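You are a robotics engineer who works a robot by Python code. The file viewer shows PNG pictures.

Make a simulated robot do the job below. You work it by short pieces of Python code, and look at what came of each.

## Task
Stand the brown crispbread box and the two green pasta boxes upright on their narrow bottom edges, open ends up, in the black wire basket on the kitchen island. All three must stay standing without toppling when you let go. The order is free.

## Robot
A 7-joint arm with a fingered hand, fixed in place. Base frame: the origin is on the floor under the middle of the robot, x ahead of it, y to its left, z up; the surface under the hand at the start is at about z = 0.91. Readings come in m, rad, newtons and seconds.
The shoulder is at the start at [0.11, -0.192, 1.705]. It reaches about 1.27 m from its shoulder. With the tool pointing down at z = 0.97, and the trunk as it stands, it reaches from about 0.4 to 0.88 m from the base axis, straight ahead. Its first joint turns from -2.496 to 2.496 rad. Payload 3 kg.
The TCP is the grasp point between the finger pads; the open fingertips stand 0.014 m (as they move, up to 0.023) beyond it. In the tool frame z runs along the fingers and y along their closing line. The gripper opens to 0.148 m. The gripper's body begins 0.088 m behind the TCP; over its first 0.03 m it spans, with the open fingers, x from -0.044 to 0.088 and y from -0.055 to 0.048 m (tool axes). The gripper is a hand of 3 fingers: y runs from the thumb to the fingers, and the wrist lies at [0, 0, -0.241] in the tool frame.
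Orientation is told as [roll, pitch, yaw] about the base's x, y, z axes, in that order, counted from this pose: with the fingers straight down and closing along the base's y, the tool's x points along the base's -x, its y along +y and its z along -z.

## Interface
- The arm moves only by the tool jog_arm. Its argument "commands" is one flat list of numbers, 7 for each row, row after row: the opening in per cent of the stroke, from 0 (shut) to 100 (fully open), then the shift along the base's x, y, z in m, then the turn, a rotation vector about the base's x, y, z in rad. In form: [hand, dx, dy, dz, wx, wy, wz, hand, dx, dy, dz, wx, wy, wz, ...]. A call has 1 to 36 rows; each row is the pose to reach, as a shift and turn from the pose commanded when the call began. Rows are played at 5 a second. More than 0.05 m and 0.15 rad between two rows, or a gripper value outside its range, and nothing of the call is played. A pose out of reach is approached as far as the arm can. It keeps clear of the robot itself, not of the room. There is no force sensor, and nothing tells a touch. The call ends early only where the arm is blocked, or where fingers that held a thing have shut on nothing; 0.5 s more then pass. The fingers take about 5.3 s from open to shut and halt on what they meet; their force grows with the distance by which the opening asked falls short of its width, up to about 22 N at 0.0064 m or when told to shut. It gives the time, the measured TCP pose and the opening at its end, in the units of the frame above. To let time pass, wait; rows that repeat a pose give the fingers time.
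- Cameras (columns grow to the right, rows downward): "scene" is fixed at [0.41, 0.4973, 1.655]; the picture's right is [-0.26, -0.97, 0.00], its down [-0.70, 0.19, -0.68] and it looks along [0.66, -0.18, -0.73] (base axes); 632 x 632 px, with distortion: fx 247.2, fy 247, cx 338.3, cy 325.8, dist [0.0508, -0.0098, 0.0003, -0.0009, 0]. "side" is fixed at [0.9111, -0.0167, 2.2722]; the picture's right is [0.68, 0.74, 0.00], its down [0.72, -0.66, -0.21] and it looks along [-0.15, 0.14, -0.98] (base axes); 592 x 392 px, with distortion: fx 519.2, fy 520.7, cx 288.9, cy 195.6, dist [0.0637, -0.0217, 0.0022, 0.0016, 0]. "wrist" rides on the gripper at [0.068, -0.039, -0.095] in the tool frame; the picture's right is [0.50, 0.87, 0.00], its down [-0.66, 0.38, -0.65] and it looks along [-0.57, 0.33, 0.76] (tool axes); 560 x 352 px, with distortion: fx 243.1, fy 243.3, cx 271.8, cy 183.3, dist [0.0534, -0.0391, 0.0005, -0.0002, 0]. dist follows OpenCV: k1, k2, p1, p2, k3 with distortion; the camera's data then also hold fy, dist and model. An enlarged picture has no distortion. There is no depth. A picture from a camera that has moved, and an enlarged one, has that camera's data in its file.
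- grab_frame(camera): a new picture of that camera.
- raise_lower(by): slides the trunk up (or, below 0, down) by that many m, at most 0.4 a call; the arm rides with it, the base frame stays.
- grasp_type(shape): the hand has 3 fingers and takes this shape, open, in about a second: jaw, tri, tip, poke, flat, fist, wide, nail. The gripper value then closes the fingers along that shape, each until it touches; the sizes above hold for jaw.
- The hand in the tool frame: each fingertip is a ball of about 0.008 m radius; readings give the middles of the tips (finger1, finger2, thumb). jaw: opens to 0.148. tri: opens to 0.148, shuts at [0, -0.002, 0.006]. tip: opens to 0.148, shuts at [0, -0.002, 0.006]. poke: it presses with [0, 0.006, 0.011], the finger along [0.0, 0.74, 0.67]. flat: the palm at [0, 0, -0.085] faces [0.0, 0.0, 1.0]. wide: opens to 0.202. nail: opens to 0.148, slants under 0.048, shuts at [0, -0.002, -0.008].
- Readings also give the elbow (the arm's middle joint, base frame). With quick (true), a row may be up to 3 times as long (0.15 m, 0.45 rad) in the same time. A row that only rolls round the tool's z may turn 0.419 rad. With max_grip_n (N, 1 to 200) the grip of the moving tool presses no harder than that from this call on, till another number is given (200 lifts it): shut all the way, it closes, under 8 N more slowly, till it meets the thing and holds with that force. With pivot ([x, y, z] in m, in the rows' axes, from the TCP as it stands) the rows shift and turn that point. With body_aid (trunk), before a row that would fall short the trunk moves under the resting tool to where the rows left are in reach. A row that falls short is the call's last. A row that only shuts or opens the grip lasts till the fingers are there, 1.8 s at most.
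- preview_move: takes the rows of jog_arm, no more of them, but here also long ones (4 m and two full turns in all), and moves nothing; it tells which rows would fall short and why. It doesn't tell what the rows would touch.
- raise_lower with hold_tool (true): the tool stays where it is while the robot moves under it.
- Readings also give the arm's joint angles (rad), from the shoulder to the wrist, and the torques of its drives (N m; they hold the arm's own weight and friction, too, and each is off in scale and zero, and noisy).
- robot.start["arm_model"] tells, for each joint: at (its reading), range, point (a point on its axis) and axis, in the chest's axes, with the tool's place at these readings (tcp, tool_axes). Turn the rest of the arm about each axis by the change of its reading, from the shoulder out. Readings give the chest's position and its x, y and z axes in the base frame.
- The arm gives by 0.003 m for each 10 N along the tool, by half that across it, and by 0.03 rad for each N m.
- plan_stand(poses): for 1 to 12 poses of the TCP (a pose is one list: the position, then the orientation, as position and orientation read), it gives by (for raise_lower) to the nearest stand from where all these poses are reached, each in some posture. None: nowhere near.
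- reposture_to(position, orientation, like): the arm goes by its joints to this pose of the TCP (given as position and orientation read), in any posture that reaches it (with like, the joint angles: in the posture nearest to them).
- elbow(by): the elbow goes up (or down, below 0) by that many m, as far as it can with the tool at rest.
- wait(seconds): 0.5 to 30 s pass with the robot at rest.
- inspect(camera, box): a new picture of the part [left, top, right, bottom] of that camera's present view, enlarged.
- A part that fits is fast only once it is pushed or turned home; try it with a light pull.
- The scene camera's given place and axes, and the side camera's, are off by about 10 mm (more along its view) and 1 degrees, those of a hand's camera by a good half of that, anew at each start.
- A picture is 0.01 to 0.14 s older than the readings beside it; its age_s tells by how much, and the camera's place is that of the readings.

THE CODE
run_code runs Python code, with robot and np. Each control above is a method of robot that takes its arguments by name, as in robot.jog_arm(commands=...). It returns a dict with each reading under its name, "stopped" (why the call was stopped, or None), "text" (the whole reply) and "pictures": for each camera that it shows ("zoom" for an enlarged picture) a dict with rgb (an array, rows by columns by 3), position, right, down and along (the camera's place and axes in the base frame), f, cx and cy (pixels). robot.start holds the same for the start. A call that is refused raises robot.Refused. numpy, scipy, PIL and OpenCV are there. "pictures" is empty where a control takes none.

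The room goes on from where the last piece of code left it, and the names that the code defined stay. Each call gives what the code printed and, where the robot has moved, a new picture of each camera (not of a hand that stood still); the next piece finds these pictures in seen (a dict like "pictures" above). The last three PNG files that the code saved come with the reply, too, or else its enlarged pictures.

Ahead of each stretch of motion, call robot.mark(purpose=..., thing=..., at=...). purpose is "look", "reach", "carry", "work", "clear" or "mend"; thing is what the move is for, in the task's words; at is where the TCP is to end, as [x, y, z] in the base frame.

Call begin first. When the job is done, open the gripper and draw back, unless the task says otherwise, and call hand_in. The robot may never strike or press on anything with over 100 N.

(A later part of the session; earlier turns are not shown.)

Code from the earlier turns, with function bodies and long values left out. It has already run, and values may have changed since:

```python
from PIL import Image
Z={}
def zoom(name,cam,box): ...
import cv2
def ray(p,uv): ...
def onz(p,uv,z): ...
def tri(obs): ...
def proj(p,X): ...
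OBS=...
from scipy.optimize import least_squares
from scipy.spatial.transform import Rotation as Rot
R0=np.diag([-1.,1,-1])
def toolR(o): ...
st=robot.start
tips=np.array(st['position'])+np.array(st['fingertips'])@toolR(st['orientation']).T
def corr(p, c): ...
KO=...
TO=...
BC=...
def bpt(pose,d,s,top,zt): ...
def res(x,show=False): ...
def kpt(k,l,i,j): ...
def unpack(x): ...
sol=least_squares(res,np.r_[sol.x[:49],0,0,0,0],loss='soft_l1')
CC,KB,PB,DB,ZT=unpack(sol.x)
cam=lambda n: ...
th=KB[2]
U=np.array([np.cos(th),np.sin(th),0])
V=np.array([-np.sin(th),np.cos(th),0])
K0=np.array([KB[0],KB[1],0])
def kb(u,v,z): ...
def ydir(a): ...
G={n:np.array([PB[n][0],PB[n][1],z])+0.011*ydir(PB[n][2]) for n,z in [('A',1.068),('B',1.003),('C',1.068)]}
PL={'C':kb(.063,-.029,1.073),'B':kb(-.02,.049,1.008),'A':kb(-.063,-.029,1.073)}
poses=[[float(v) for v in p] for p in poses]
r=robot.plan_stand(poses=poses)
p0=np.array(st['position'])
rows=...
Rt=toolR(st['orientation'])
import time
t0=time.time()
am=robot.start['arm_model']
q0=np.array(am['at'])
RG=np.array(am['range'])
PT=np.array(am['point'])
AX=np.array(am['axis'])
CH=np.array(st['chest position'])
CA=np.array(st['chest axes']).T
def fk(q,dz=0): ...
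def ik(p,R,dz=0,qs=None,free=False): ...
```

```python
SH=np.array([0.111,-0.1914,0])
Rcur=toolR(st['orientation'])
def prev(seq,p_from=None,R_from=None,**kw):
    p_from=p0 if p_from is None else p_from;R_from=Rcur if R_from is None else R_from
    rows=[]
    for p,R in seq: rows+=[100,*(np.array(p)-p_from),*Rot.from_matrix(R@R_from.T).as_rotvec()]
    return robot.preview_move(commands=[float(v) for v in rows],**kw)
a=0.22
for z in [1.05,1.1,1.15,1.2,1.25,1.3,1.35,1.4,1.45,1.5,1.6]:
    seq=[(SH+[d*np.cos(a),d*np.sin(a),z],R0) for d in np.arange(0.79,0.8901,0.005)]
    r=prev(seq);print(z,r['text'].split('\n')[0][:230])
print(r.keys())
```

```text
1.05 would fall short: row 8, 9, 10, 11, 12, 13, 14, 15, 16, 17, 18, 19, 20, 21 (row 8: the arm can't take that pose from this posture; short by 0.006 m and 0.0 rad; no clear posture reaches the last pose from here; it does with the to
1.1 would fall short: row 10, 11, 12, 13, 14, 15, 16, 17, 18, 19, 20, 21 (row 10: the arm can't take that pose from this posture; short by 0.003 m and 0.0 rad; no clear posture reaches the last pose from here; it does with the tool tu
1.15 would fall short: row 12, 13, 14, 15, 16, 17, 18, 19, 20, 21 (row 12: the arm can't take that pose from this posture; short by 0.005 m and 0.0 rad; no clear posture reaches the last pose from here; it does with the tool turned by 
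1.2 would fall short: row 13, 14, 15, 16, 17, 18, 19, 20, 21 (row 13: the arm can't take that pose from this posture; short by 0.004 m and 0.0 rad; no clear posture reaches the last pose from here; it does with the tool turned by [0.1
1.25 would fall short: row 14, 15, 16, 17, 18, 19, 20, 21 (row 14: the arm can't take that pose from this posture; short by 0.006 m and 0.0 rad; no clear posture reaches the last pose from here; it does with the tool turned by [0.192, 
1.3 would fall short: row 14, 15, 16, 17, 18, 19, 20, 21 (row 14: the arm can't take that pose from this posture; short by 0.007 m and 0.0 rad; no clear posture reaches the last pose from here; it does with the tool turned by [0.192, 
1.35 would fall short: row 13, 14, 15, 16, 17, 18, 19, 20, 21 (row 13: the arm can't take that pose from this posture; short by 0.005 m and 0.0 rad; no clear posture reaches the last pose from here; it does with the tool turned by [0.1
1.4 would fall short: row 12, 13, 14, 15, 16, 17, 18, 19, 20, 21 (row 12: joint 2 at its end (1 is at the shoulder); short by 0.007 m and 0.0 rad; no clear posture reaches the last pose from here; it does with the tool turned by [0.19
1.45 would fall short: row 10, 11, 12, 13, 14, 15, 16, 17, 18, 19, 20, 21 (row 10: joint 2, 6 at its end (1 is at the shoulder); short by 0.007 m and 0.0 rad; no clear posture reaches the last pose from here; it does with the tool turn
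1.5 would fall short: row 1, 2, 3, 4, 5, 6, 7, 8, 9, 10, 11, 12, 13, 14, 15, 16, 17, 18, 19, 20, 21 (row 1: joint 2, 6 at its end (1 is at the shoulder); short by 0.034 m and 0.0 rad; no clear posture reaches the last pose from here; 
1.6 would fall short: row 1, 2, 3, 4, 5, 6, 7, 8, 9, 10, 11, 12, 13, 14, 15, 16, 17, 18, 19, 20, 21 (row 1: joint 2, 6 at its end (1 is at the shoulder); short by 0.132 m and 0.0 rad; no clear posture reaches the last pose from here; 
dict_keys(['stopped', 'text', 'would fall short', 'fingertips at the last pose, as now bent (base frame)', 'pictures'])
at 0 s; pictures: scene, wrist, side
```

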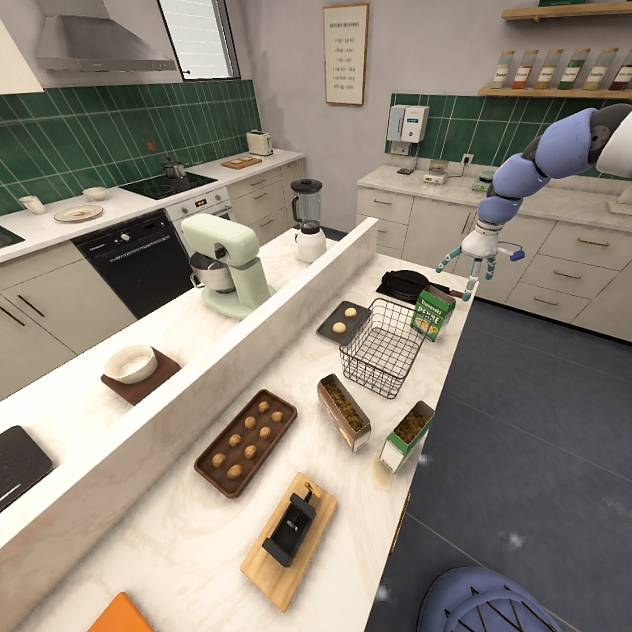

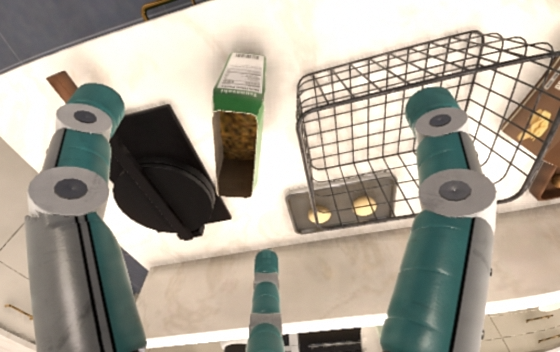

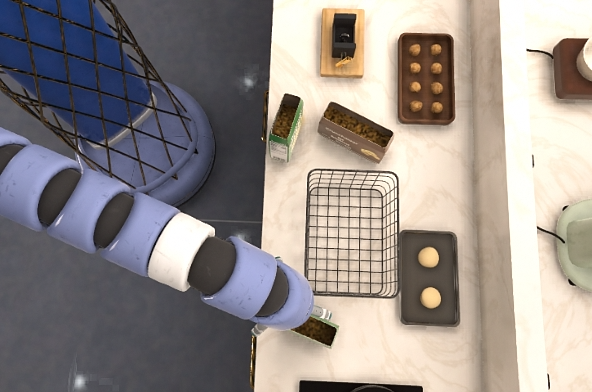

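```python
F1=np.array([0.866,0.5,0])
def grip(center,theta,al,be,w,zt=0.014):
    """TCP pose: finger1 on the box's +n face, the other two on its -n face; lean al along the box, be across it"""
    Rb=Rot.from_euler('z',theta).as_matrix()
    R=Rb@Rot.from_euler('x',np.radians(be)).as_matrix()@Rot.from_euler('y',-np.radians(al)).as_matrix()@Rot.from_euler('z',-np.pi/3).as_matrix()@R0
    r=(w+0.016)/np.cos(np.radians(be))/1.5
    return np.array(center)-R@(F1*r/4+[0,0,zt]),R
def short(r): return r['text'].split('\n')[0][:170]
dz=np.array([0,0,0.17])
for al,be in [(0,9),(8,8),(8,10),(12,8),(12,10),(15,8),(10,12)]:
    g,Rg=grip([*PB['B'][:2],0.988],PB['B'][2],al,be,0.054)
    p,Rp=grip(kb(-.025,.028,0.993),th,al,be,0.054)
    up=np.array([0,0,.18])
    print(al,be,short(prev([(g+dz+up,Rg),(g+dz,Rg),(g+dz+up,Rg),(p+dz+up,Rp),(p+dz+up/2,Rp),(p+dz,Rp),(p+dz+0.005*V,Rp),(p+dz+0.01*V,Rp),(p+dz+0.015*V,Rp)])))
for al,be in [(11,0),(13,0),(15,0)]:
    g,Rg=grip([*PB['C'][:2],1.053],PB['C'][2],al,be,0.05)
    p,Rp=grip(kb(.063,-.04,1.058),th,al,be,0.05)
    print('C',al,be,short(prev([(g+dz+up/2,Rg),(g+dz,Rg),(g+dz+up,Rg),(p+dz+up,Rp),(p+dz+up/2,Rp),(p+dz,Rp),(p+dz+0.01*V,Rp)])))
g,Rg=grip([*PB['A'][:2],1.055],PB['A'][2],0,0,0.05)
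print('A',short(prev([(g+[0,0,h],Rg) for h in np.arange(0,.3,.02)])))
_=zoom('cF','scene',[360,335,410,385]);_=zoom('wF','wrist',[305,105,405,170])
Image.fromarray(Z['cF']['rgb']).save('cF.png');Image.fromarray(Z['wF']['rgb']).save('wF.png')
```

```text
0 9 would fall short: row 8, 9 (row 8: the arm can't take that pose from this posture; short by 0.007 m and 0.0 rad; no clear posture reaches the last pose from here; it does
8 8 would fall short: row 9 (row 9: the arm can't take that pose from this posture; short by 0.007 m and 0.0 rad; the last pose is in reach with the trunk moved by -0.1 m; wi
8 10 every row is in reach
12 8 every row is in reach
12 10 every row is in reach
15 8 every row is in reach
10 12 every row is in reach
C 11 0 every row is in reach
C 13 0 every row is in reach
C 15 0 every row is in reach
A would fall short: row 4, 5, 6, 7, 8, 9, 10, 11, 12, 13, 14, 15 (row 4: joint 3, 6 at its end (1 is at the shoulder); short by 0.012 m and 0.0 rad; no clear posture reache
cF 12.69 times; it has an f, cx and cy of its own (632, 632, 3)
wF 5.41 times; it has an f, cx and cy of its own (350, 560, 3)
at 0 s; pictures: scene, wrist, side, cF.png, wF.png
```

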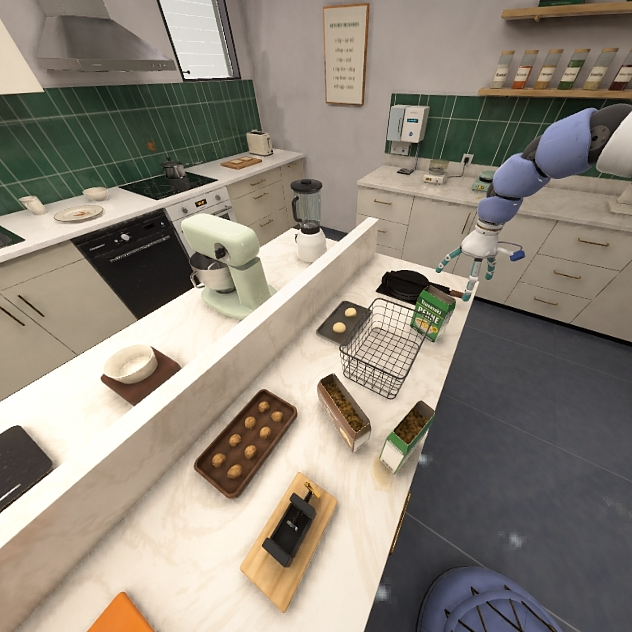

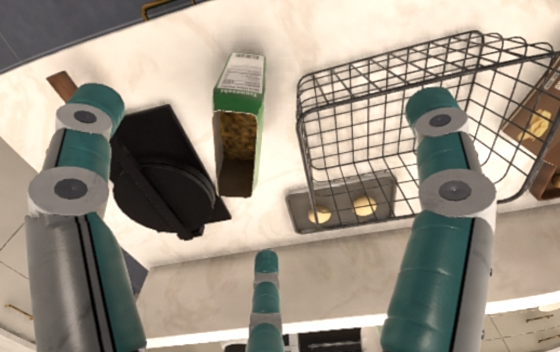

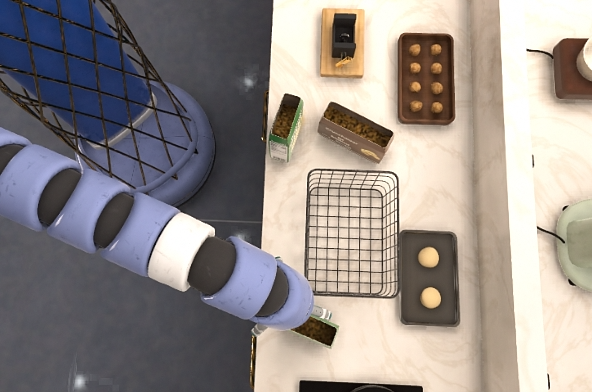

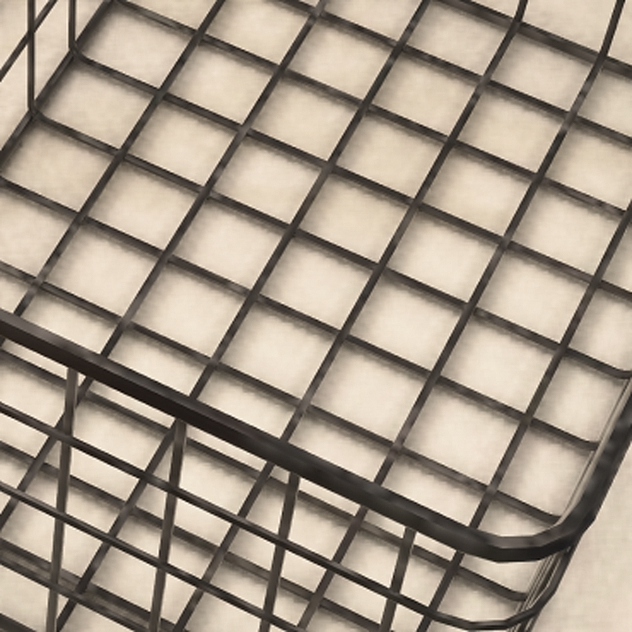

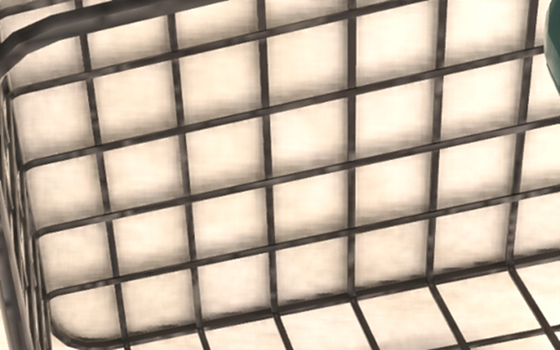

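```python
from scipy.spatial.transform import Slerp
from scipy.ndimage import gaussian_filter1d
cmd={'p':p0.copy(),'R':Rcur.copy(),'h':100.}
LOG=[]
def ss(s): s=np.clip(s,0,1);return s*s*(3-2*s)
def line(p,R,h,n):
    sl=Slerp([0,1],Rot.from_matrix([cmd['R'],R]));out=[]
    for i in range(1,n+1):
        s=ss(i/n);out.append((cmd['p']+(np.array(p)-cmd['p'])*s,sl(s).as_matrix(),cmd['h']+(h-cmd['h'])*i/n))
    return out
def torows(path):
    rows=[]
    for p,R,h in path: rows+=[h,*(p-cmd['p']),*Rot.from_matrix(R@cmd['R'].T).as_rotvec()]
    return [float(v) for v in rows]
def check(path):
    a=np.array(torows(path)).reshape(-1,7);d=np.diff(np.vstack([np.zeros(7),a]),axis=0)
    t=robot.preview_move(commands=torows(path))['text'].split('\n')[0]
    print(len(a),'rows; max step',np.linalg.norm(d[:,1:4],axis=1).max().round(3),np.linalg.norm(d[:,4:],axis=1).max().round(3),t)
    return t.startswith('every')
def play(path,**kw):
    global last
    r=robot.jog_arm(commands=torows(path),**kw);last=r;LOG.append(r)
    cmd['p'],cmd['R'],cmd['h']=path[-1][0].copy(),path[-1][1].copy(),path[-1][2]
    print(r['text']);print('stopped:',r['stopped'],'err',np.array(r['position'])-cmd['p'],Rot.from_matrix(toolR(r['orientation'])@cmd['R'].T).as_rotvec())
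    return r
fl=lambda p:[round(float(v),4) for v in p]
EZ=np.array([0,0,1.])
gB,RgB=grip([*PB['B'][:2],0.988],PB['B'][2],10,8,0.054)
print(gB)
path=line(gB+0.245*EZ,RgB,85,18)
if check(path):
    robot.mark(purpose='reach',thing='brown crispbread box',at=fl(gB))
    play(path)
```

```text
[0.7151 0.3968 1.    ]
18 rows; max step 0.038 0.064 every row is in reach
clock: 5.0
position: [0.7136, 0.3972, 1.2463]
orientation: [0.218, 0.04, -0.736]
gripper_width: 0.1241
shape: jaw
fingertips: [[0.0616, 0.0349, 0.0059], [-0.0612, 0.0346, 0.0065], [0.0001, -0.0695, 0.0058]]
joint angles: [-0.026, 0.553, -0.492, 0.016, 0.072, -0.487, 0.183]
joint torques: [1.09, 18.49, 1.26, 6.21, 0.18, 0.52, 0.09]
elbow: [0.5417, 0.1213, 1.5537]
joints allow a turn about the tool's z of: [2.967, -3.142]
trunk travel left (down, up): [-0.823, 0.067]
chest position: [0.0034, -0.0004, 1.622]
chest axes: [[1.0, 0.0, -0.0019], [0.0, 1.0, 0.0], [0.0019, 0.0, 1.0]]
stopped: None err [-0.0015  0.0004  0.0013] [ 0.0019  0.0057 -0.0047]
at 5 s; pictures: scene, wrist, side
```

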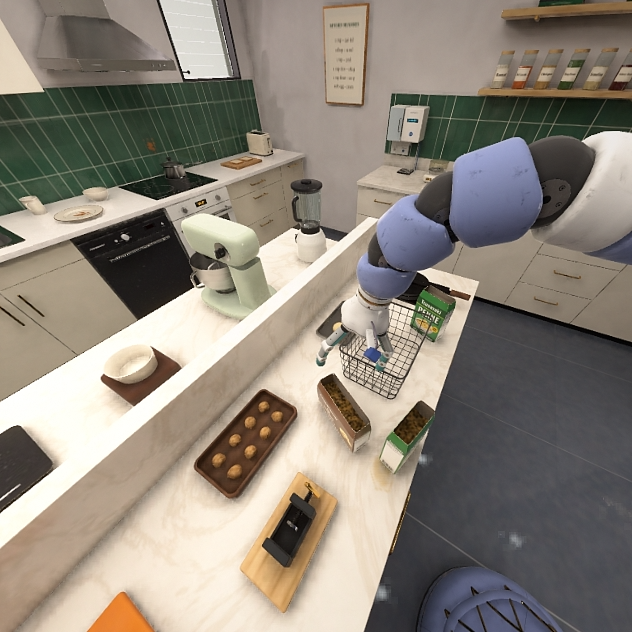

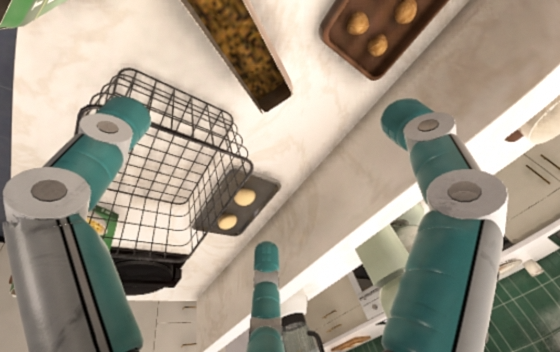

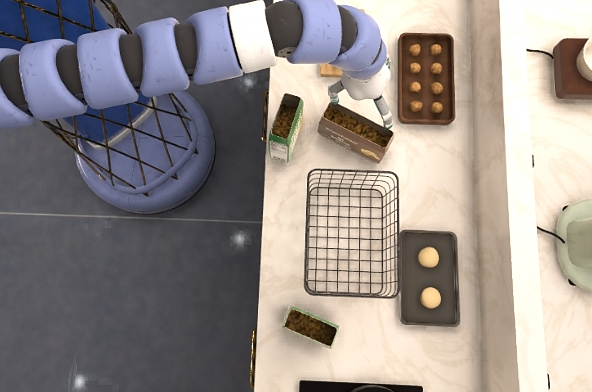

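```python
def tipsW(r): return np.array(r['position'])+np.array(r['fingertips'])@toolR(r['orientation']).T
BZ={'A':ZT,'B':ZT,'C':ZT}
def overlay(n,extra=None,fn=None):
    c=cam(n);im=np.ascontiguousarray(Z[n]['rgb']).copy()
    def dot(X,col,r=2):
        if (np.array(X)-c['position'])@c['along']<0.01: return
        u,v=proj(c,X)[0]
        if abs(u)<3000 and abs(v)<3000: cv2.circle(im,(int(round(u)),int(round(v))),r,col,-1)
    for key,s in BC.items():
        for top in (0,1): dot(bpt(PB[key[0]],DB[key[0]],s,top,BZ[key[0]]),(255,0,0) if top else (255,0,255))
    for l in (0,1):
        for i in range(-4,5):
            for j in '+-': dot(kpt(KB,l,i,j),(0,120,255) if l else (0,200,0))
        for j in np.arange(-2.5,3):
            for i in '+-': dot(kpt(KB,l,i,j),(0,120,255) if l else (0,200,0))
    for X in tipsW(last): dot(X,(255,255,0))
    for X in (extra if extra is not None else []): dot(X,(0,255,255))
    Image.fromarray(im).save(fn or n+'_o.png')
zoom('w3','wrist',[70,0,330,165]);overlay('w3')
zoom('s3','side',[270,285,360,355]);overlay('s3')
zoom('s4','side',[300,75,420,165]);overlay('s4')
```

```text
w3 2.13 times; it has an f, cx and cy of its own (350, 560, 3)
s3 5.68 times; it has an f, cx and cy of its own (393, 592, 3)
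s4 4.38 times; it has an f, cx and cy of its own (393, 592, 3)
at 5 s; pictures: w3_o.png, s3_o.png, s4_o.png
```

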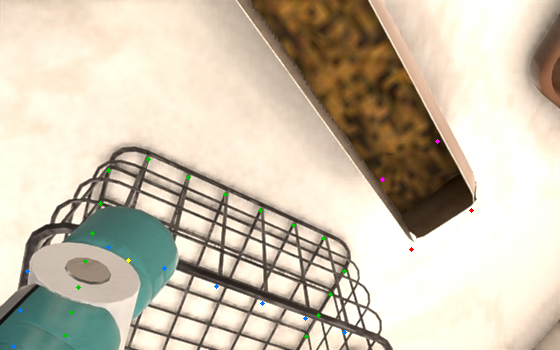

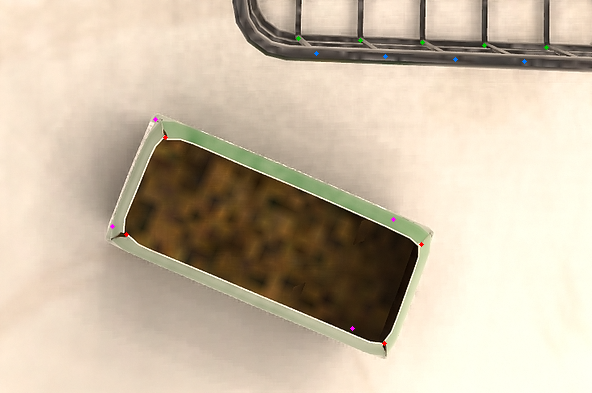

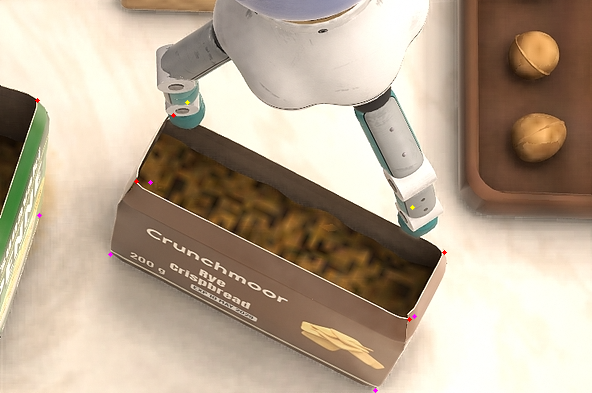

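```python
zoom('w4','wrist',[110,60,270,165])
zoom('c4','scene',[305,300,405,400]);overlay('c4')
Image.fromarray(Z['w4']['rgb']).save('w4.png');overlay('w4')
tips1=tipsW(last)
print(proj(cam('c4'),tips1),proj(cam('s4'),tips1))
```

```text
w4 3.37 times; it has an f, cx and cy of its own (350, 560, 3)
c4 6.34 times; it has an f, cx and cy of its own (632, 632, 3)
[[ 98.6863 404.8099]
 [272.2298 164.2763]
 [468.8119 432.5224]] [[400.5167 -40.9001]
 [412.3497 207.3229]
 [186.5176 101.5865]]
at 5 s; pictures: c4_o.png, w4.png, w4_o.png
```

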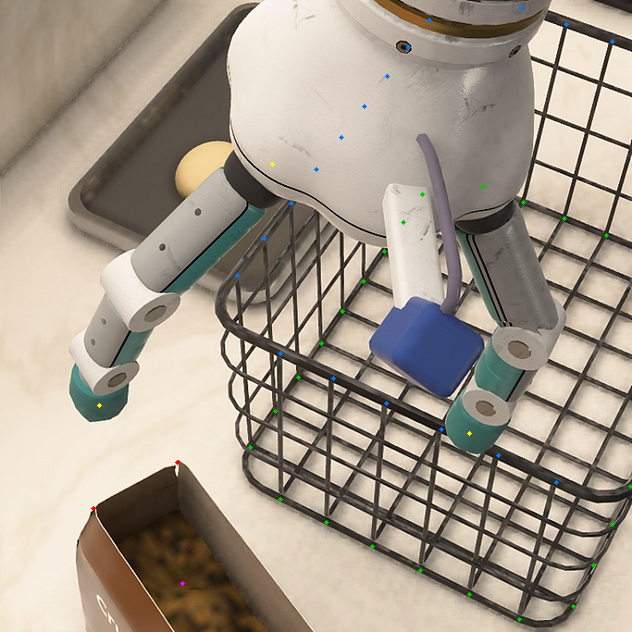

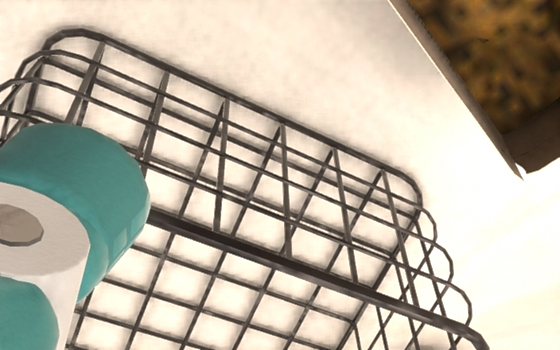

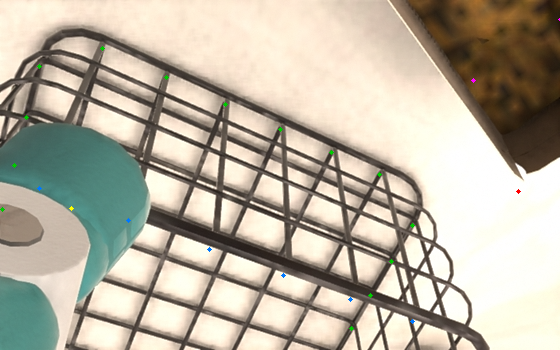

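```python
KO=[k for k in KO if not (k[0]=='sK2' and k[1]==(430,357))]
KO+=[('w4',(102,40),0,'-',-2.5),('w4',(166,69),0,'-',-1.5),('w4',(226,97),0,'-',-.5),('w4',(282,122),0,'-',.5),('w4',(333,146),0,'-',1.5),('w4',(382,168),0,'-',2.5),('w4',(217,238),1,'-',-.5),('w4',(290,266),1,'-',.5),('w4',(357,290),1,'-',1.5),('w4',(419,314),1,'-',2.5)]
OBS['B2'].append(('w4',(523,177)));OBS['B1'].append(('w3',(475,201)))
OBS['C1']=[o for o in OBS['C1'] if o[0]!='s2']+[('s3',(421,245))];OBS['C2']=[o for o in OBS['C2'] if o[0]!='s2']+[('s3',(384,345))];OBS['C3'].append(('s3',(124,234)));OBS['C4'].append(('s3',(164,136)))
tips=np.vstack([tips[:3],tips1])
TO+=[('c4',(100,397),3,4),('c4',(473,427),5,4),('s4',(416,220),4,3),('s4',(187,112),5,3)]
def refit(show=True):
    global sol,CC,KB,PB,DB,ZT,th,U,V,K0
    sol=least_squares(res,sol.x,loss='soft_l1');res(sol.x,show)
    CC,KB,PB,DB,ZT=unpack(sol.x.copy())
    print(CC);print('basket',KB,np.degrees(KB[2]));print({n:(p,round(np.degrees(p[2]),1)) for n,p in PB.items()});print(DB,ZT)
    th=KB[2];U=np.array([np.cos(th),np.sin(th),0]);V=np.array([-np.sin(th),np.cos(th),0]);K0=np.array([KB[0],KB[1],0])
    for key,n,uv in [('A2','cA',(292,434)),('A1','cA',(174,330)),('C4','cC',(390,296)),('C1','cC',(218,196)),('B4','cB',(371,489)),('B3','cB',(480,420)),('B1','cB',(140,153))]:
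        X=bpt(PB[key[0]],DB[key[0]],BC[key],0,ZT);o,d=ray(cam(n),uv);t=(X[:2]-o[:2])@d[:2]/(d[:2]@d[:2]);print(key,'fold z',round(o[2]+t*d[2],4),end='; ')
refit()
```

```text
(1, -4, '+') sK1 [0.5 3.1]
(1, '+', -2.5) cK [-1.6 -3.3]
(0, '-', 2.5) cK [-1.2 -2.7]
(0, '-', -2.5) cK [-4.  -2.2]
tip1 cH [4.5 0.8]
tip1 sH [-7.4 -0.8]
tip2 sH [ 4.7 -1.2]
tip3 c4 [ 8.2 -1.8]
tip5 c4 [-0.7 -3. ]
tip4 s4 [-5.4 -3.1]
B1 cB [-2.6  1.8]
B2 w4 [1.2 2.9]
B4 sB [3.1 2.8]
C1 wC [-2.1  3.3]
A3b sA [1.6 2.9]
B4b cB [4.8 0.1]
B1b cB [8. 3.]
{'c': array([-0.0049,  0.005 , -0.0079,  0.0138, -0.0108, -0.0077]), 's': array([-0.0036,  0.0013,  0.0079,  0.0002,  0.0087,  0.0044]), 'w': array([ 0.0023, -0.0049, -0.0084, -0.0033,  0.0145, -0.003 ])}
basket [ 0.8911  0.212  -0.7861  0.1359  0.0962  0.147   0.1069  0.0281  0.0281  0.9127  1.0559 -0.003  -0.0049 -0.0026 -0.005 ] -45.04012466529874
{'A': (array([ 0.5883,  0.2807, -1.0588]), np.float64(-60.7)), 'B': (array([0.7096, 0.4139, 0.3289]), np.float64(18.8)), 'C': (array([ 0.9793, -0.0081,  0.4296]), np.float64(24.6))}
{'A': array([0.115 , 0.0506, 0.1058, 0.0392, 0.1917]), 'C': array([0.115 , 0.0506, 0.1058, 0.0392, 0.1917]), 'B': array([0.1847, 0.0538, 0.1724, 0.0452, 0.1257])} 0.9105536199181757
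A2 fold z 1.0727; A1 fold z 1.0682; C4 fold z 1.0747; C1 fold z 1.0716; B4 fold z 1.0094; B3 fold z 1.0044; B1 fold z 1.0051;
at 5 s; pictures: none, as the robot has not moved
```

```python
BZ={'A':ZT,'B':ZT,'C':ZT}
gB,RgB=grip([*PB['B'][:2],0.987],PB['B'][2],10,8,0.054)
robot.mark(purpose='reach',thing='brown crispbread box',at=fl(gB))
last=robot.raise_lower(by=-0.17);print(last['text'])
cmd['p']=cmd['p']-0.17*EZ
print(np.array(last['position'])-cmd['p'])
zoom('c5','scene',[295,345,405,455]);overlay('c5')
zoom('s5','side',[295,75,425,165]);overlay('s5')
print(tipsW(last))
```

```text
clock: 7.7
position: [0.7129, 0.3987, 1.0765]
orientation: [0.217, 0.04, -0.736]
gripper_width: 0.1241
shape: jaw
fingertips: [[0.0616, 0.0349, 0.0059], [-0.0612, 0.0346, 0.0065], [0.0001, -0.0695, 0.0058]]
joint angles: [-0.028, 0.553, -0.49, 0.016, 0.072, -0.487, 0.183]
joint torques: [0.58, 18.64, 1.18, 6.2, 0.23, 0.29, 0.02]
elbow: [0.538, 0.1214, 1.3859]
trunk travel left (down, up): [-0.653, 0.237]
chest position: [0.0032, 0.0003, 1.4543]
chest axes: [[1.0, 0.0, -0.0019], [0.0, 1.0, 0.0], [0.0019, 0.0, 1.0]]
[-0.0022  0.0019  0.0015]
c5 5.76 times; it has an f, cx and cy of its own (632, 632, 3)
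s5 4.38 times; it has an f, cx and cy of its own (393, 592, 3)
[[0.6911 0.4662 1.0807]
 [0.7819 0.3837 1.0752]
 [0.6675 0.3499 1.0559]]
at 8 s; pictures: scene, wrist, side, c5_o.png, s5_o.png
```

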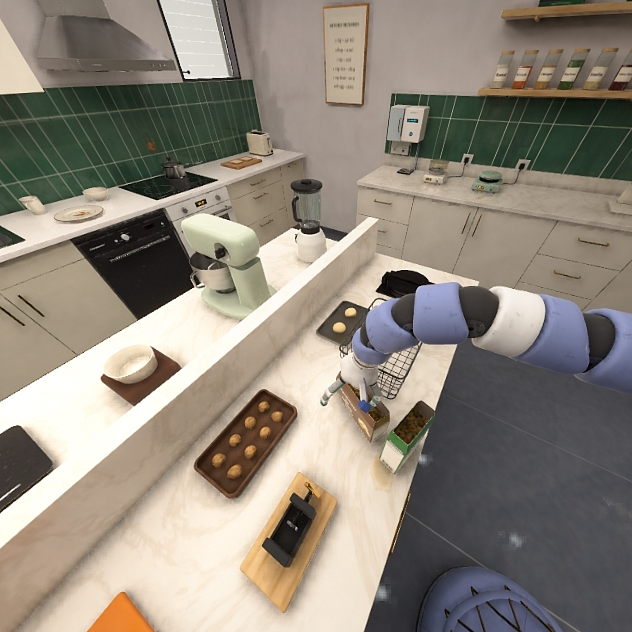

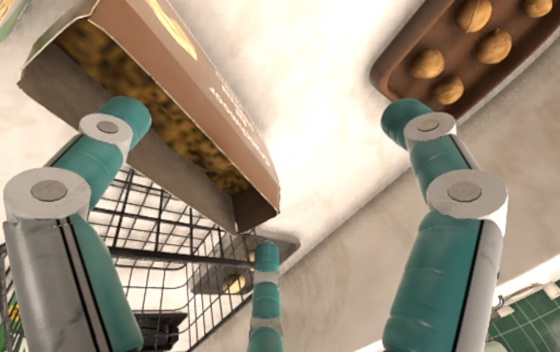

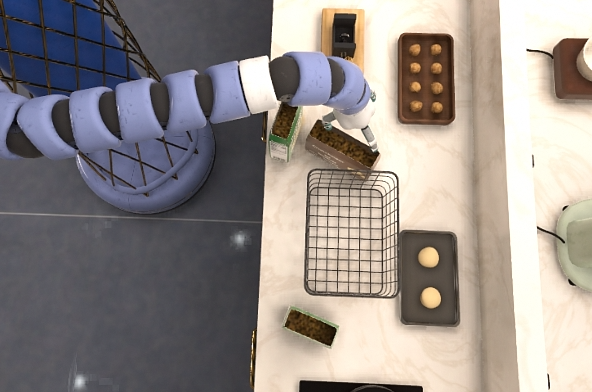

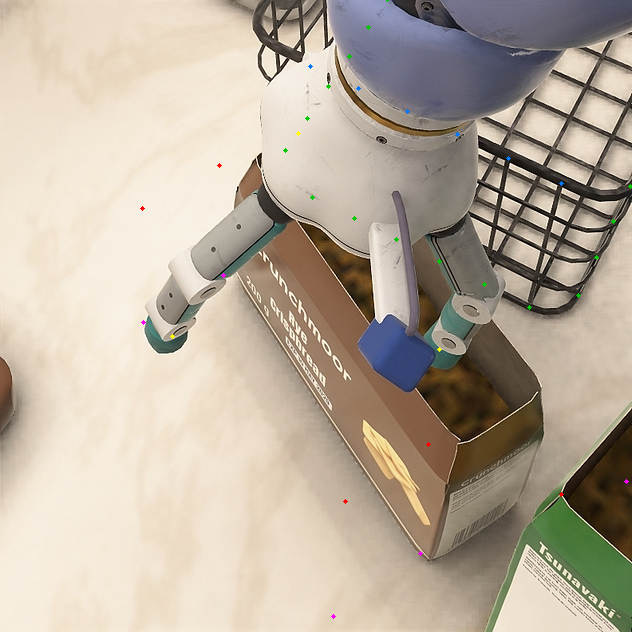

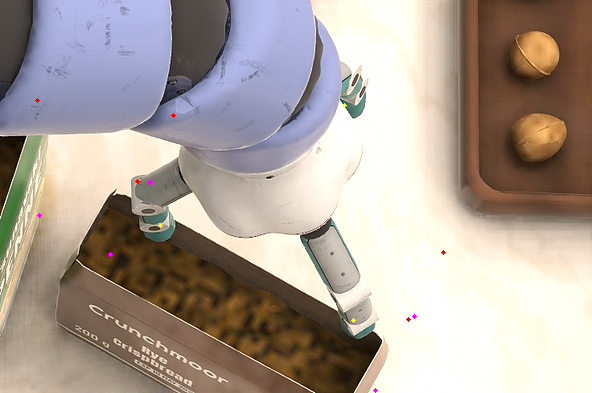

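```python
zoom('s6','side',[285,108,400,184])
zoom('c6','scene',[325,355,425,455])
zoom('w6','wrist',[0,0,400,250])
```

```text
s6 5.17 times; it has an f, cx and cy of its own (393, 592, 3)
c6 6.35 times; it has an f, cx and cy of its own (632, 632, 3)
w6 1.35 times; it has an f, cx and cy of its own (350, 560, 3)
at 8 s; pictures: 083_zoom.png, 084_zoom.png, 085_zoom.png
```

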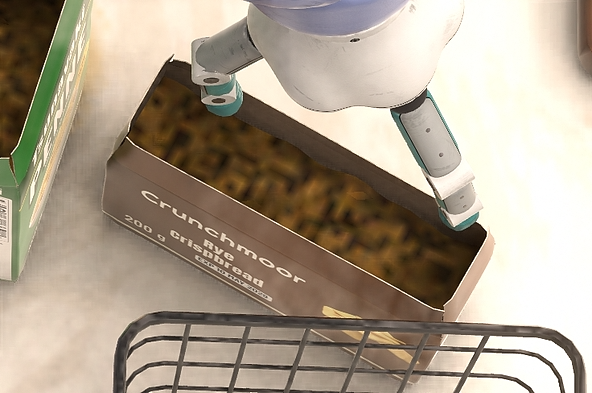

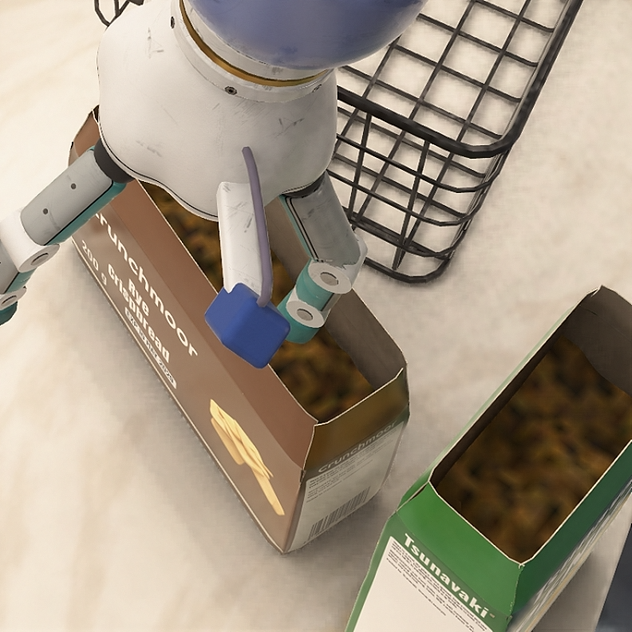

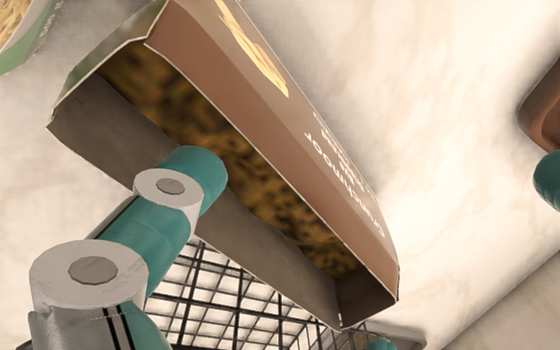

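```python
NB=[('B4',1,'s6',(171,57)),('B3',1,'s6',(126,137)),('B2',1,'s6',(444,309)),('B1',1,'s6',(489,231)),('B3',0,'s6',(102,216)),
('B4',1,'c6',(316,425)),('B3',1,'c6',(406,365)),('B1',1,'c6',(94,110)),('B4',0,'c6',(284,555)),('B3',0,'c6',(384,490)),
('B4',1,'w6',(146,42)),('B3',1,'w6',(47,126)),('B2',1,'w6',(341,331)),('B1',1,'w6',(398,300))]
def fitbox(name,obs,x0,full=False):
    def pt(x,key,top):
        L=bpt([0,0,0],DB[name],BC[key],top,0)
        Rb=Rot.from_euler('xyz',[x[4],x[5],x[2]]).as_matrix() if full else Rot.from_euler('z',x[2]).as_matrix()
        return Rb@L+[x[0],x[1],x[3]]
    def f(x): return np.concatenate([proj(cam(n),pt(x,k,t))[0]-uv for k,t,n,uv in obs])/2.5
    s=least_squares(f,np.r_[x0,[0,0] if full else []],loss='soft_l1');print('res px',(s.fun*2.5).round(0));return s.x
xb=fitbox('B',NB,[.72,.35,.29,.91]);print(xb,np.degrees(xb[2]))
print(fitbox('B',[o for o in NB if o[2]=='w6'],xb))
print(fitbox('B',NB,xb,True))
def uv_(X): X=np.array(X);return np.array([(X-K0)@U,(X-K0)@V,X[2]])
for k in ['B1','B2','B3','B4']: X=bpt(xb,DB['B'],BC[k],0,ZT);print(k,X,uv_(X))
for k in ['A1','A2','A3','A4']: X=bpt(PB['A'],DB['A'],BC[k],0,ZT);print(k,X,uv_(X))
```

```text
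res px [ 2.  2.  1. -1.  0.  2. -0.  0. -0. -1.  2. -2. -0.  1. -3.  1.  5. -1. -2.  1. -1. -1.  0. -2.  1. -0. -0.  2.]
[0.7218 0.3545 0.2988 0.9115] 17.11713450522838
res px [-1.  0.  1. -1.  1. -0. -0.  2.]
[0.7222 0.3543 0.3006 0.911 ]
res px [ 2.  2.  1. -1.  0.  2. -0.  0. -0. -1.  2. -2. -0.  1. -3.  1.  5. -1. -2.  0. -1. -1.  0. -2.  1.  0. -0.  2.]
[ 0.7219  0.3544  0.2985  0.9115 -0.0014 -0.001 ]
B1 [0.8021 0.4074 0.9106] [-0.2012  0.0751  0.9106]
B2 [0.818  0.356  0.9106] [-0.1536  0.05    0.9106]
B3 [0.6415 0.3016 0.9106] [-0.2398 -0.1133  0.9106]
B4 [0.6257 0.353  0.9106] [-0.2874 -0.0881  0.9106]
A1 [0.5822 0.3432 0.9106] [-0.3112 -0.1258  0.9106]
A2 [0.5381 0.3185 0.9106] [-0.3248 -0.1745  0.9106]
A3 [0.5944 0.2182 0.9106] [-0.2141 -0.2055  0.9106]
A4 [0.6385 0.243  0.9106] [-0.2005 -0.1568  0.9106]
at 8 s; pictures: none, as the robot has not moved
```

```python
def hand_spheres(p,R,h):
    r=0.008+0.074*h/100-0.0005;s=(0.082-r)/0.038
    J=[(0.042,-0.088,.012),(0.066-0.0126*s,-0.047+0.005*s,.0135),(0.0775-0.0265*s,-0.016+0.005*s,.011),(r+.001,0.006+0.004*s,.0085)]
    S=[]
    for nm,a in [('f1',30),('f2',150),('th',-90)]:
        d=np.array([np.cos(np.radians(a)),np.sin(np.radians(a)),0])
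        for i in range(3):
            for t in np.linspace(0,1,7):
                q=np.array(J[i])*(1-t)+np.array(J[i+1])*t;S.append((nm,p+R@(d*q[0]+[0,0,q[1]]),q[2]))
    S.append(('cam',p+R@np.array([.074,-.042,-.103]),.017));S.append(('palm',p+R@np.array([0,0,-.13]),.05))
    return S
def d_box(X,pose,D,z0):
    c,s=np.cos(pose[2]),np.sin(pose[2]);d=X[:2]-pose[:2]
    q=np.abs([d@[c,s],d@[-s,c],X[2]-z0-D[4]/2])-[D[0]/2,D[1]/2,D[4]/2]
    return np.linalg.norm(np.maximum(q,0))+min(q.max(),0)
def d_basket(X):
    u,v,z=uv_(X);t=np.clip((z-KB[9])/(KB[10]-KB[9]),0,1);a=KB[3]+t*(KB[5]-KB[3]);b=KB[4]+t*(KB[6]-KB[4]);rc=.023
    q=np.abs([u,v])-[a-rc,b-rc];d=np.linalg.norm(np.maximum(q,0))+min(q.max(),0)-rc
    return np.hypot(d,max(z-KB[10],0))-.003
def clear(p,R,h,skip=''):
    S=hand_spheres(p,R,h);o={}
    o['K']=min((round(float(d_basket(X)-r),4),n) for n,X,r in S)
    for b in 'ABC':
        if b not in skip:o[b]=min((round(float(d_box(X,PB[b],DB[b],BZ[b])-r),4),n) for n,X,r in S)
    return o
def clearpath(path,skip=''):
    L=[clear(*w,skip) for w in path];return {k:min((l[k],i) for i,l in enumerate(L)) for k in L[0]}
PB['B']=np.array([.722,.3544,.2995])
aB=np.array([np.cos(.2995),np.sin(.2995),0]);nB=ydir(.2995)
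for a0,al,be,h in [(-.02,0,9,72),(-.025,0,9,72),(-.03,0,9,72),(-.03,0,8,72),(-.035,0,8,72),(-.03,3,8,72),(-.03,0,9,76)]:
    g,Rg=grip(np.array([*PB['B'][:2],.988])+a0*aB,.2995,al,be,.054,.01)
    print(a0,al,be,h,clearpath([(g+z*EZ,Rg,h) for z in np.linspace(.08,0,9)],'C'))
    p,Rp=grip(kb(-.025+a0,.028,0.993),th,al,be,0.054,.01)
    print('   ',short(prev([(g,Rg),(g+up,Rg),(p+up,Rp),(p+up/2,Rp),(p,Rp),(p+0.005*V,Rp),(p+0.01*V,Rp),(p+0.015*V,Rp)],cmd['p'],cmd['R'])))
```

```text
-0.02 0 9 72 {'K': ((-0.0012, 'f2'), 6), 'A': ((0.0219, 'cam'), 8), 'B': ((0.0016, 'f1'), 8)}
    would fall short: row 8 (row 8: the arm can't take that pose from this posture; short by 0.007 m and 0.0 rad; the last pose is in reach with the trunk moved by -0.1 m; wi
-0.025 0 9 72 {'K': ((0.0011, 'f2'), 6), 'A': ((0.0171, 'cam'), 8), 'B': ((0.0016, 'f1'), 8)}
    would fall short: row 8 (row 8: the arm can't take that pose from this posture; short by 0.005 m and 0.0 rad; the last pose is in reach with the trunk moved by -0.05 m; w
-0.03 0 9 72 {'K': ((0.0034, 'f2'), 6), 'A': ((0.0122, 'cam'), 8), 'B': ((0.0016, 'f1'), 8)}
    would fall short: row 8 (row 8: the arm can't take that pose from this posture; short by 0.004 m and 0.0 rad; the last pose is in reach with the trunk moved by -0.05 m; w
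-0.03 0 8 72 {'K': ((0.0041, 'f2'), 6), 'A': ((0.0126, 'cam'), 8), 'B': ((0.0022, 'f1'), 8)}
    would fall short: row 7, 8 (row 7: the arm can't take that pose from this posture; short by 0.004 m and 0.0 rad; no clear posture reaches the last pose from here; it does
-0.035 0 8 72 {'K': ((0.0065, 'f2'), 6), 'A': ((0.0077, 'cam'), 8), 'B': ((0.0022, 'f1'), 8)}
    would fall short: row 8 (row 8: the arm can't take that pose from this posture; short by 0.008 m and 0.0 rad; the last pose is in reach with the trunk moved by -0.1 m; wi
-0.03 3 8 72 {'K': ((0.0053, 'f2'), 6), 'A': ((0.007, 'cam'), 8), 'B': ((0.0022, 'f1'), 8)}
    would fall short: row 8 (row 8: the arm can't take that pose from this posture; short by 0.006 m and 0.0 rad; the last pose is in reach with the trunk moved by -0.05 m; w
-0.03 0 9 76 {'K': ((0.0025, 'f2'), 6), 'A': ((0.0122, 'cam'), 8), 'B': ((0.0029, 'f1'), 8)}
    would fall short: row 8 (row 8: the arm can't take that pose from this posture; short by 0.004 m and 0.0 rad; the last pose is in reach with the trunk moved by -0.05 m; w
at 8 s; pictures: scene, wrist, side
```

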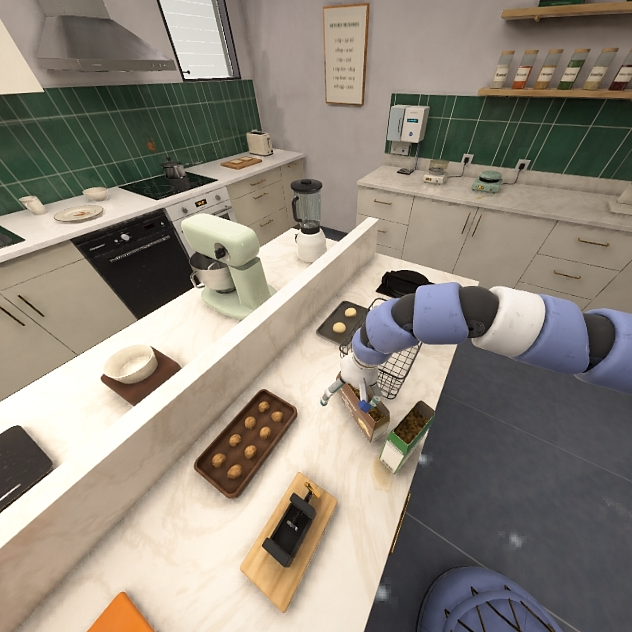

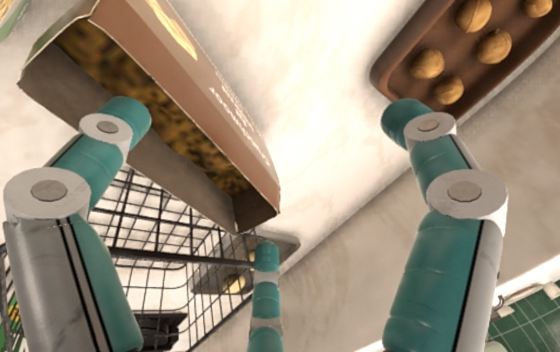

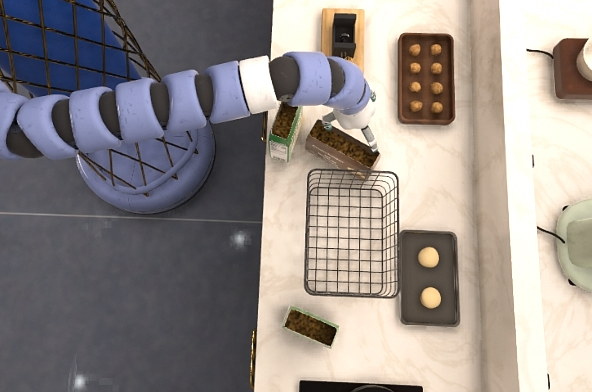

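```python
a0B=-.033
gB,RgB=grip(np.array([*PB['B'][:2],.988])+a0B*aB,.2995,0,8.5,.054,.01)
path=line(gB+0.068*EZ-0.003*nB-0.006*aB,RgB,74,5)
print(gB,clearpath(path,'C'))
if check(path):
    robot.mark(purpose='reach',thing='brown crispbread box',at=fl(gB))
    play(path)
    zoom('s7','side',[285,108,400,184]);overlay('s7')
    zoom('c7','scene',[325,355,425,455]);overlay('c7')
    zoom('w7','wrist',[0,0,560,352]);overlay('w7')
```

```text
[0.6943 0.3321 0.9961] {'K': ((0.0115, 'f2'), 4), 'A': ((0.0138, 'th'), 4), 'B': ((0.0072, 'th'), 2)}
5 rows; max step 0.022 0.051 every row is in reach
clock: 9.1
position: [0.6872, 0.3283, 1.0662]
orientation: [0.077, 0.131, -0.74]
gripper_width: 0.1075
shape: jaw
fingertips: [[0.0538, 0.0307, 0.0055], [-0.0545, 0.0308, 0.0064], [-0.0001, -0.0628, 0.0053]]
joint angles: [0.154, 0.52, -0.553, 0.052, 0.11, -0.56, 0.145]
joint torques: [0.36, 16.3, -0.33, 6.97, 0.61, 0.6, -0.03]
elbow: [0.5508, 0.0699, 1.3688]
joints allow a turn about the tool's z of: [2.967, -3.142]
trunk travel left (down, up): [-0.653, 0.237]
chest position: [0.0033, -0.0001, 1.4544]
chest axes: [[1.0, 0.0001, -0.002], [-0.0001, 1.0, 0.0003], [0.002, -0.0003, 1.0]]
stopped: None err [-0.0023  0.0008  0.0021] [0.0035 0.0003 0.0026]
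s7 5.17 times; it has an f, cx and cy of its own (393, 592, 3)
c7 6.35 times; it has an f, cx and cy of its own (632, 632, 3)
w7 0.90 times; it has an f, cx and cy of its own (350, 560, 3)
at 9 s; pictures: scene, wrist, side, s7_o.png, c7_o.png, w7_o.png
```

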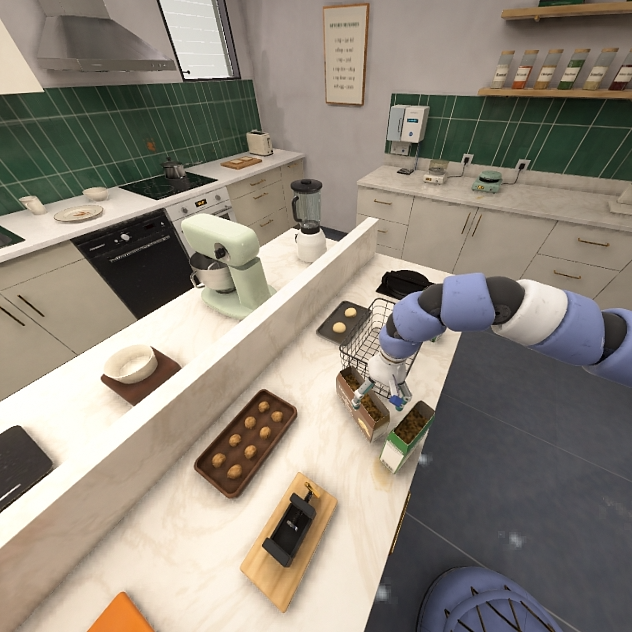

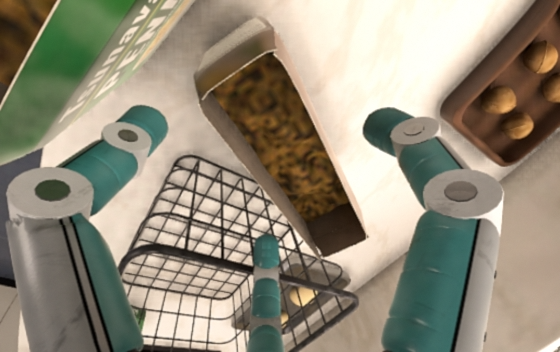

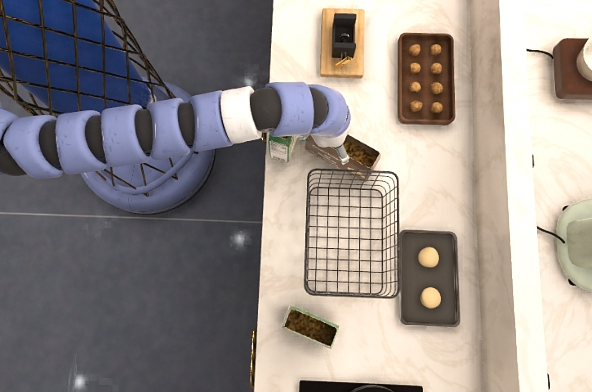

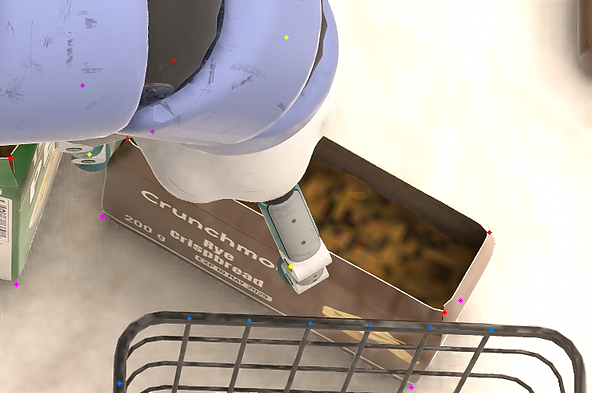

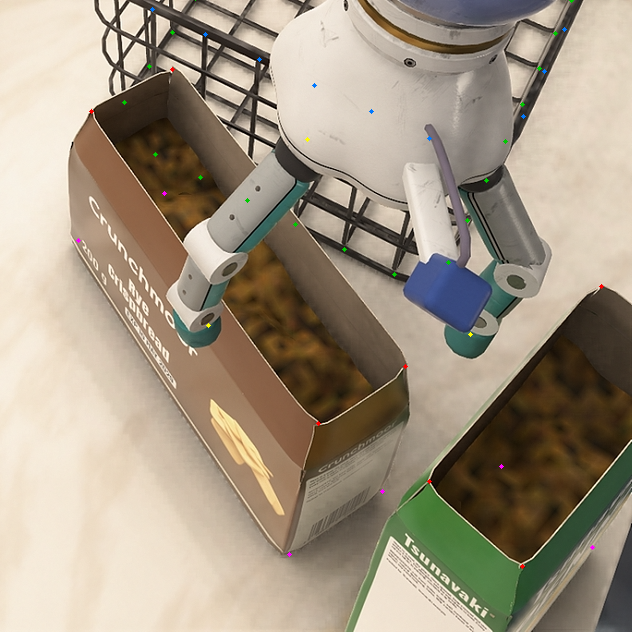

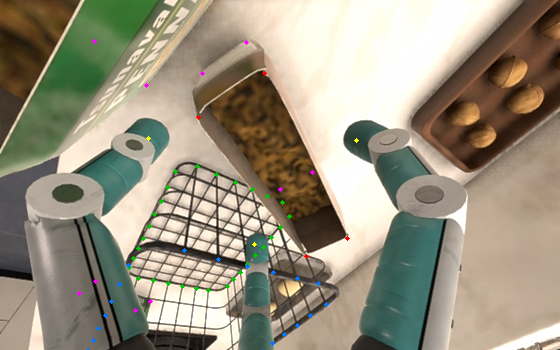

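```python
def intool(pic,r,uv,ang,off):
    c=corr(pic,CC['w']);o,d=ray(c,uv);Rt=toolR(r['orientation']);o=Rt.T@(o-np.array(r['position']));d=Rt.T@d
    e=np.array([np.cos(np.radians(ang)),np.sin(np.radians(ang)),0]);n=np.array([-e[1],e[0],0]);n*=np.sign(n@o)
    X=o+d*(off-o@n)/(d@n);return round(X@e,4),round(X[2],4)
for off in (.009,.011):
    print('100',intool(st['pictures']['wrist'],st,(70,189),-90,off),intool(st['pictures']['wrist'],st,(455,192),30,off),intool(st['pictures']['wrist'],st,(85,117),-90,off),intool(st['pictures']['wrist'],st,(440,119),30,off))
    print('74',intool(seen['wrist'],last,(49,191),-90,off),intool(seen['wrist'],last,(459,192),30,off),intool(seen['wrist'],last,(128,135),-90,off),intool(seen['wrist'],last,(414,130),30,off))
Rt=toolR(last['orientation']);pp=np.array(last['position']);wc=corr(seen['wrist'],CC['w'])
for lab,a,b in [('thPIP',(49,191),(516,281)),('f1PIP',(459,192),(228,268)),('f1DIP',(414,130),(205,316))]:
    X,e=tri([(wc,a),(cam('c7'),b)]);print(lab,Rt.T@(X-pp),e)
zoom('s8','side',[318,138,372,174+8])
```

```text
100 (np.float64(0.0659), np.float64(-0.0475)) (np.float64(0.0659), np.float64(-0.0485)) (np.float64(0.0776), np.float64(-0.0167)) (np.float64(0.0776), np.float64(-0.0165))
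74 (np.float64(0.0685), np.float64(-0.0487)) (np.float64(0.068), np.float64(-0.0483)) (np.float64(0.063), np.float64(-0.0147)) (np.float64(0.0702), np.float64(-0.016))
100 (np.float64(0.0651), np.float64(-0.049)) (np.float64(0.0653), np.float64(-0.05)) (np.float64(0.0766), np.float64(-0.0191)) (np.float64(0.0765), np.float64(-0.019))
74 (np.float64(0.0677), np.float64(-0.0501)) (np.float64(0.0673), np.float64(-0.0498)) (np.float64(0.0623), np.float64(-0.0171)) (np.float64(0.0694), np.float64(-0.0185))
thPIP [ 0.0096 -0.0675 -0.0498] [0.0008, 0.0008]
f1PIP [ 0.0624  0.0289 -0.0469] [0.0007, 0.0007]
f1DIP [ 0.0639  0.0308 -0.0131] [0.0012, 0.0012]
s8 8.95 times; it has an f, cx and cy of its own (393, 592, 3)
at 9 s; pictures: 100_zoom.png
```

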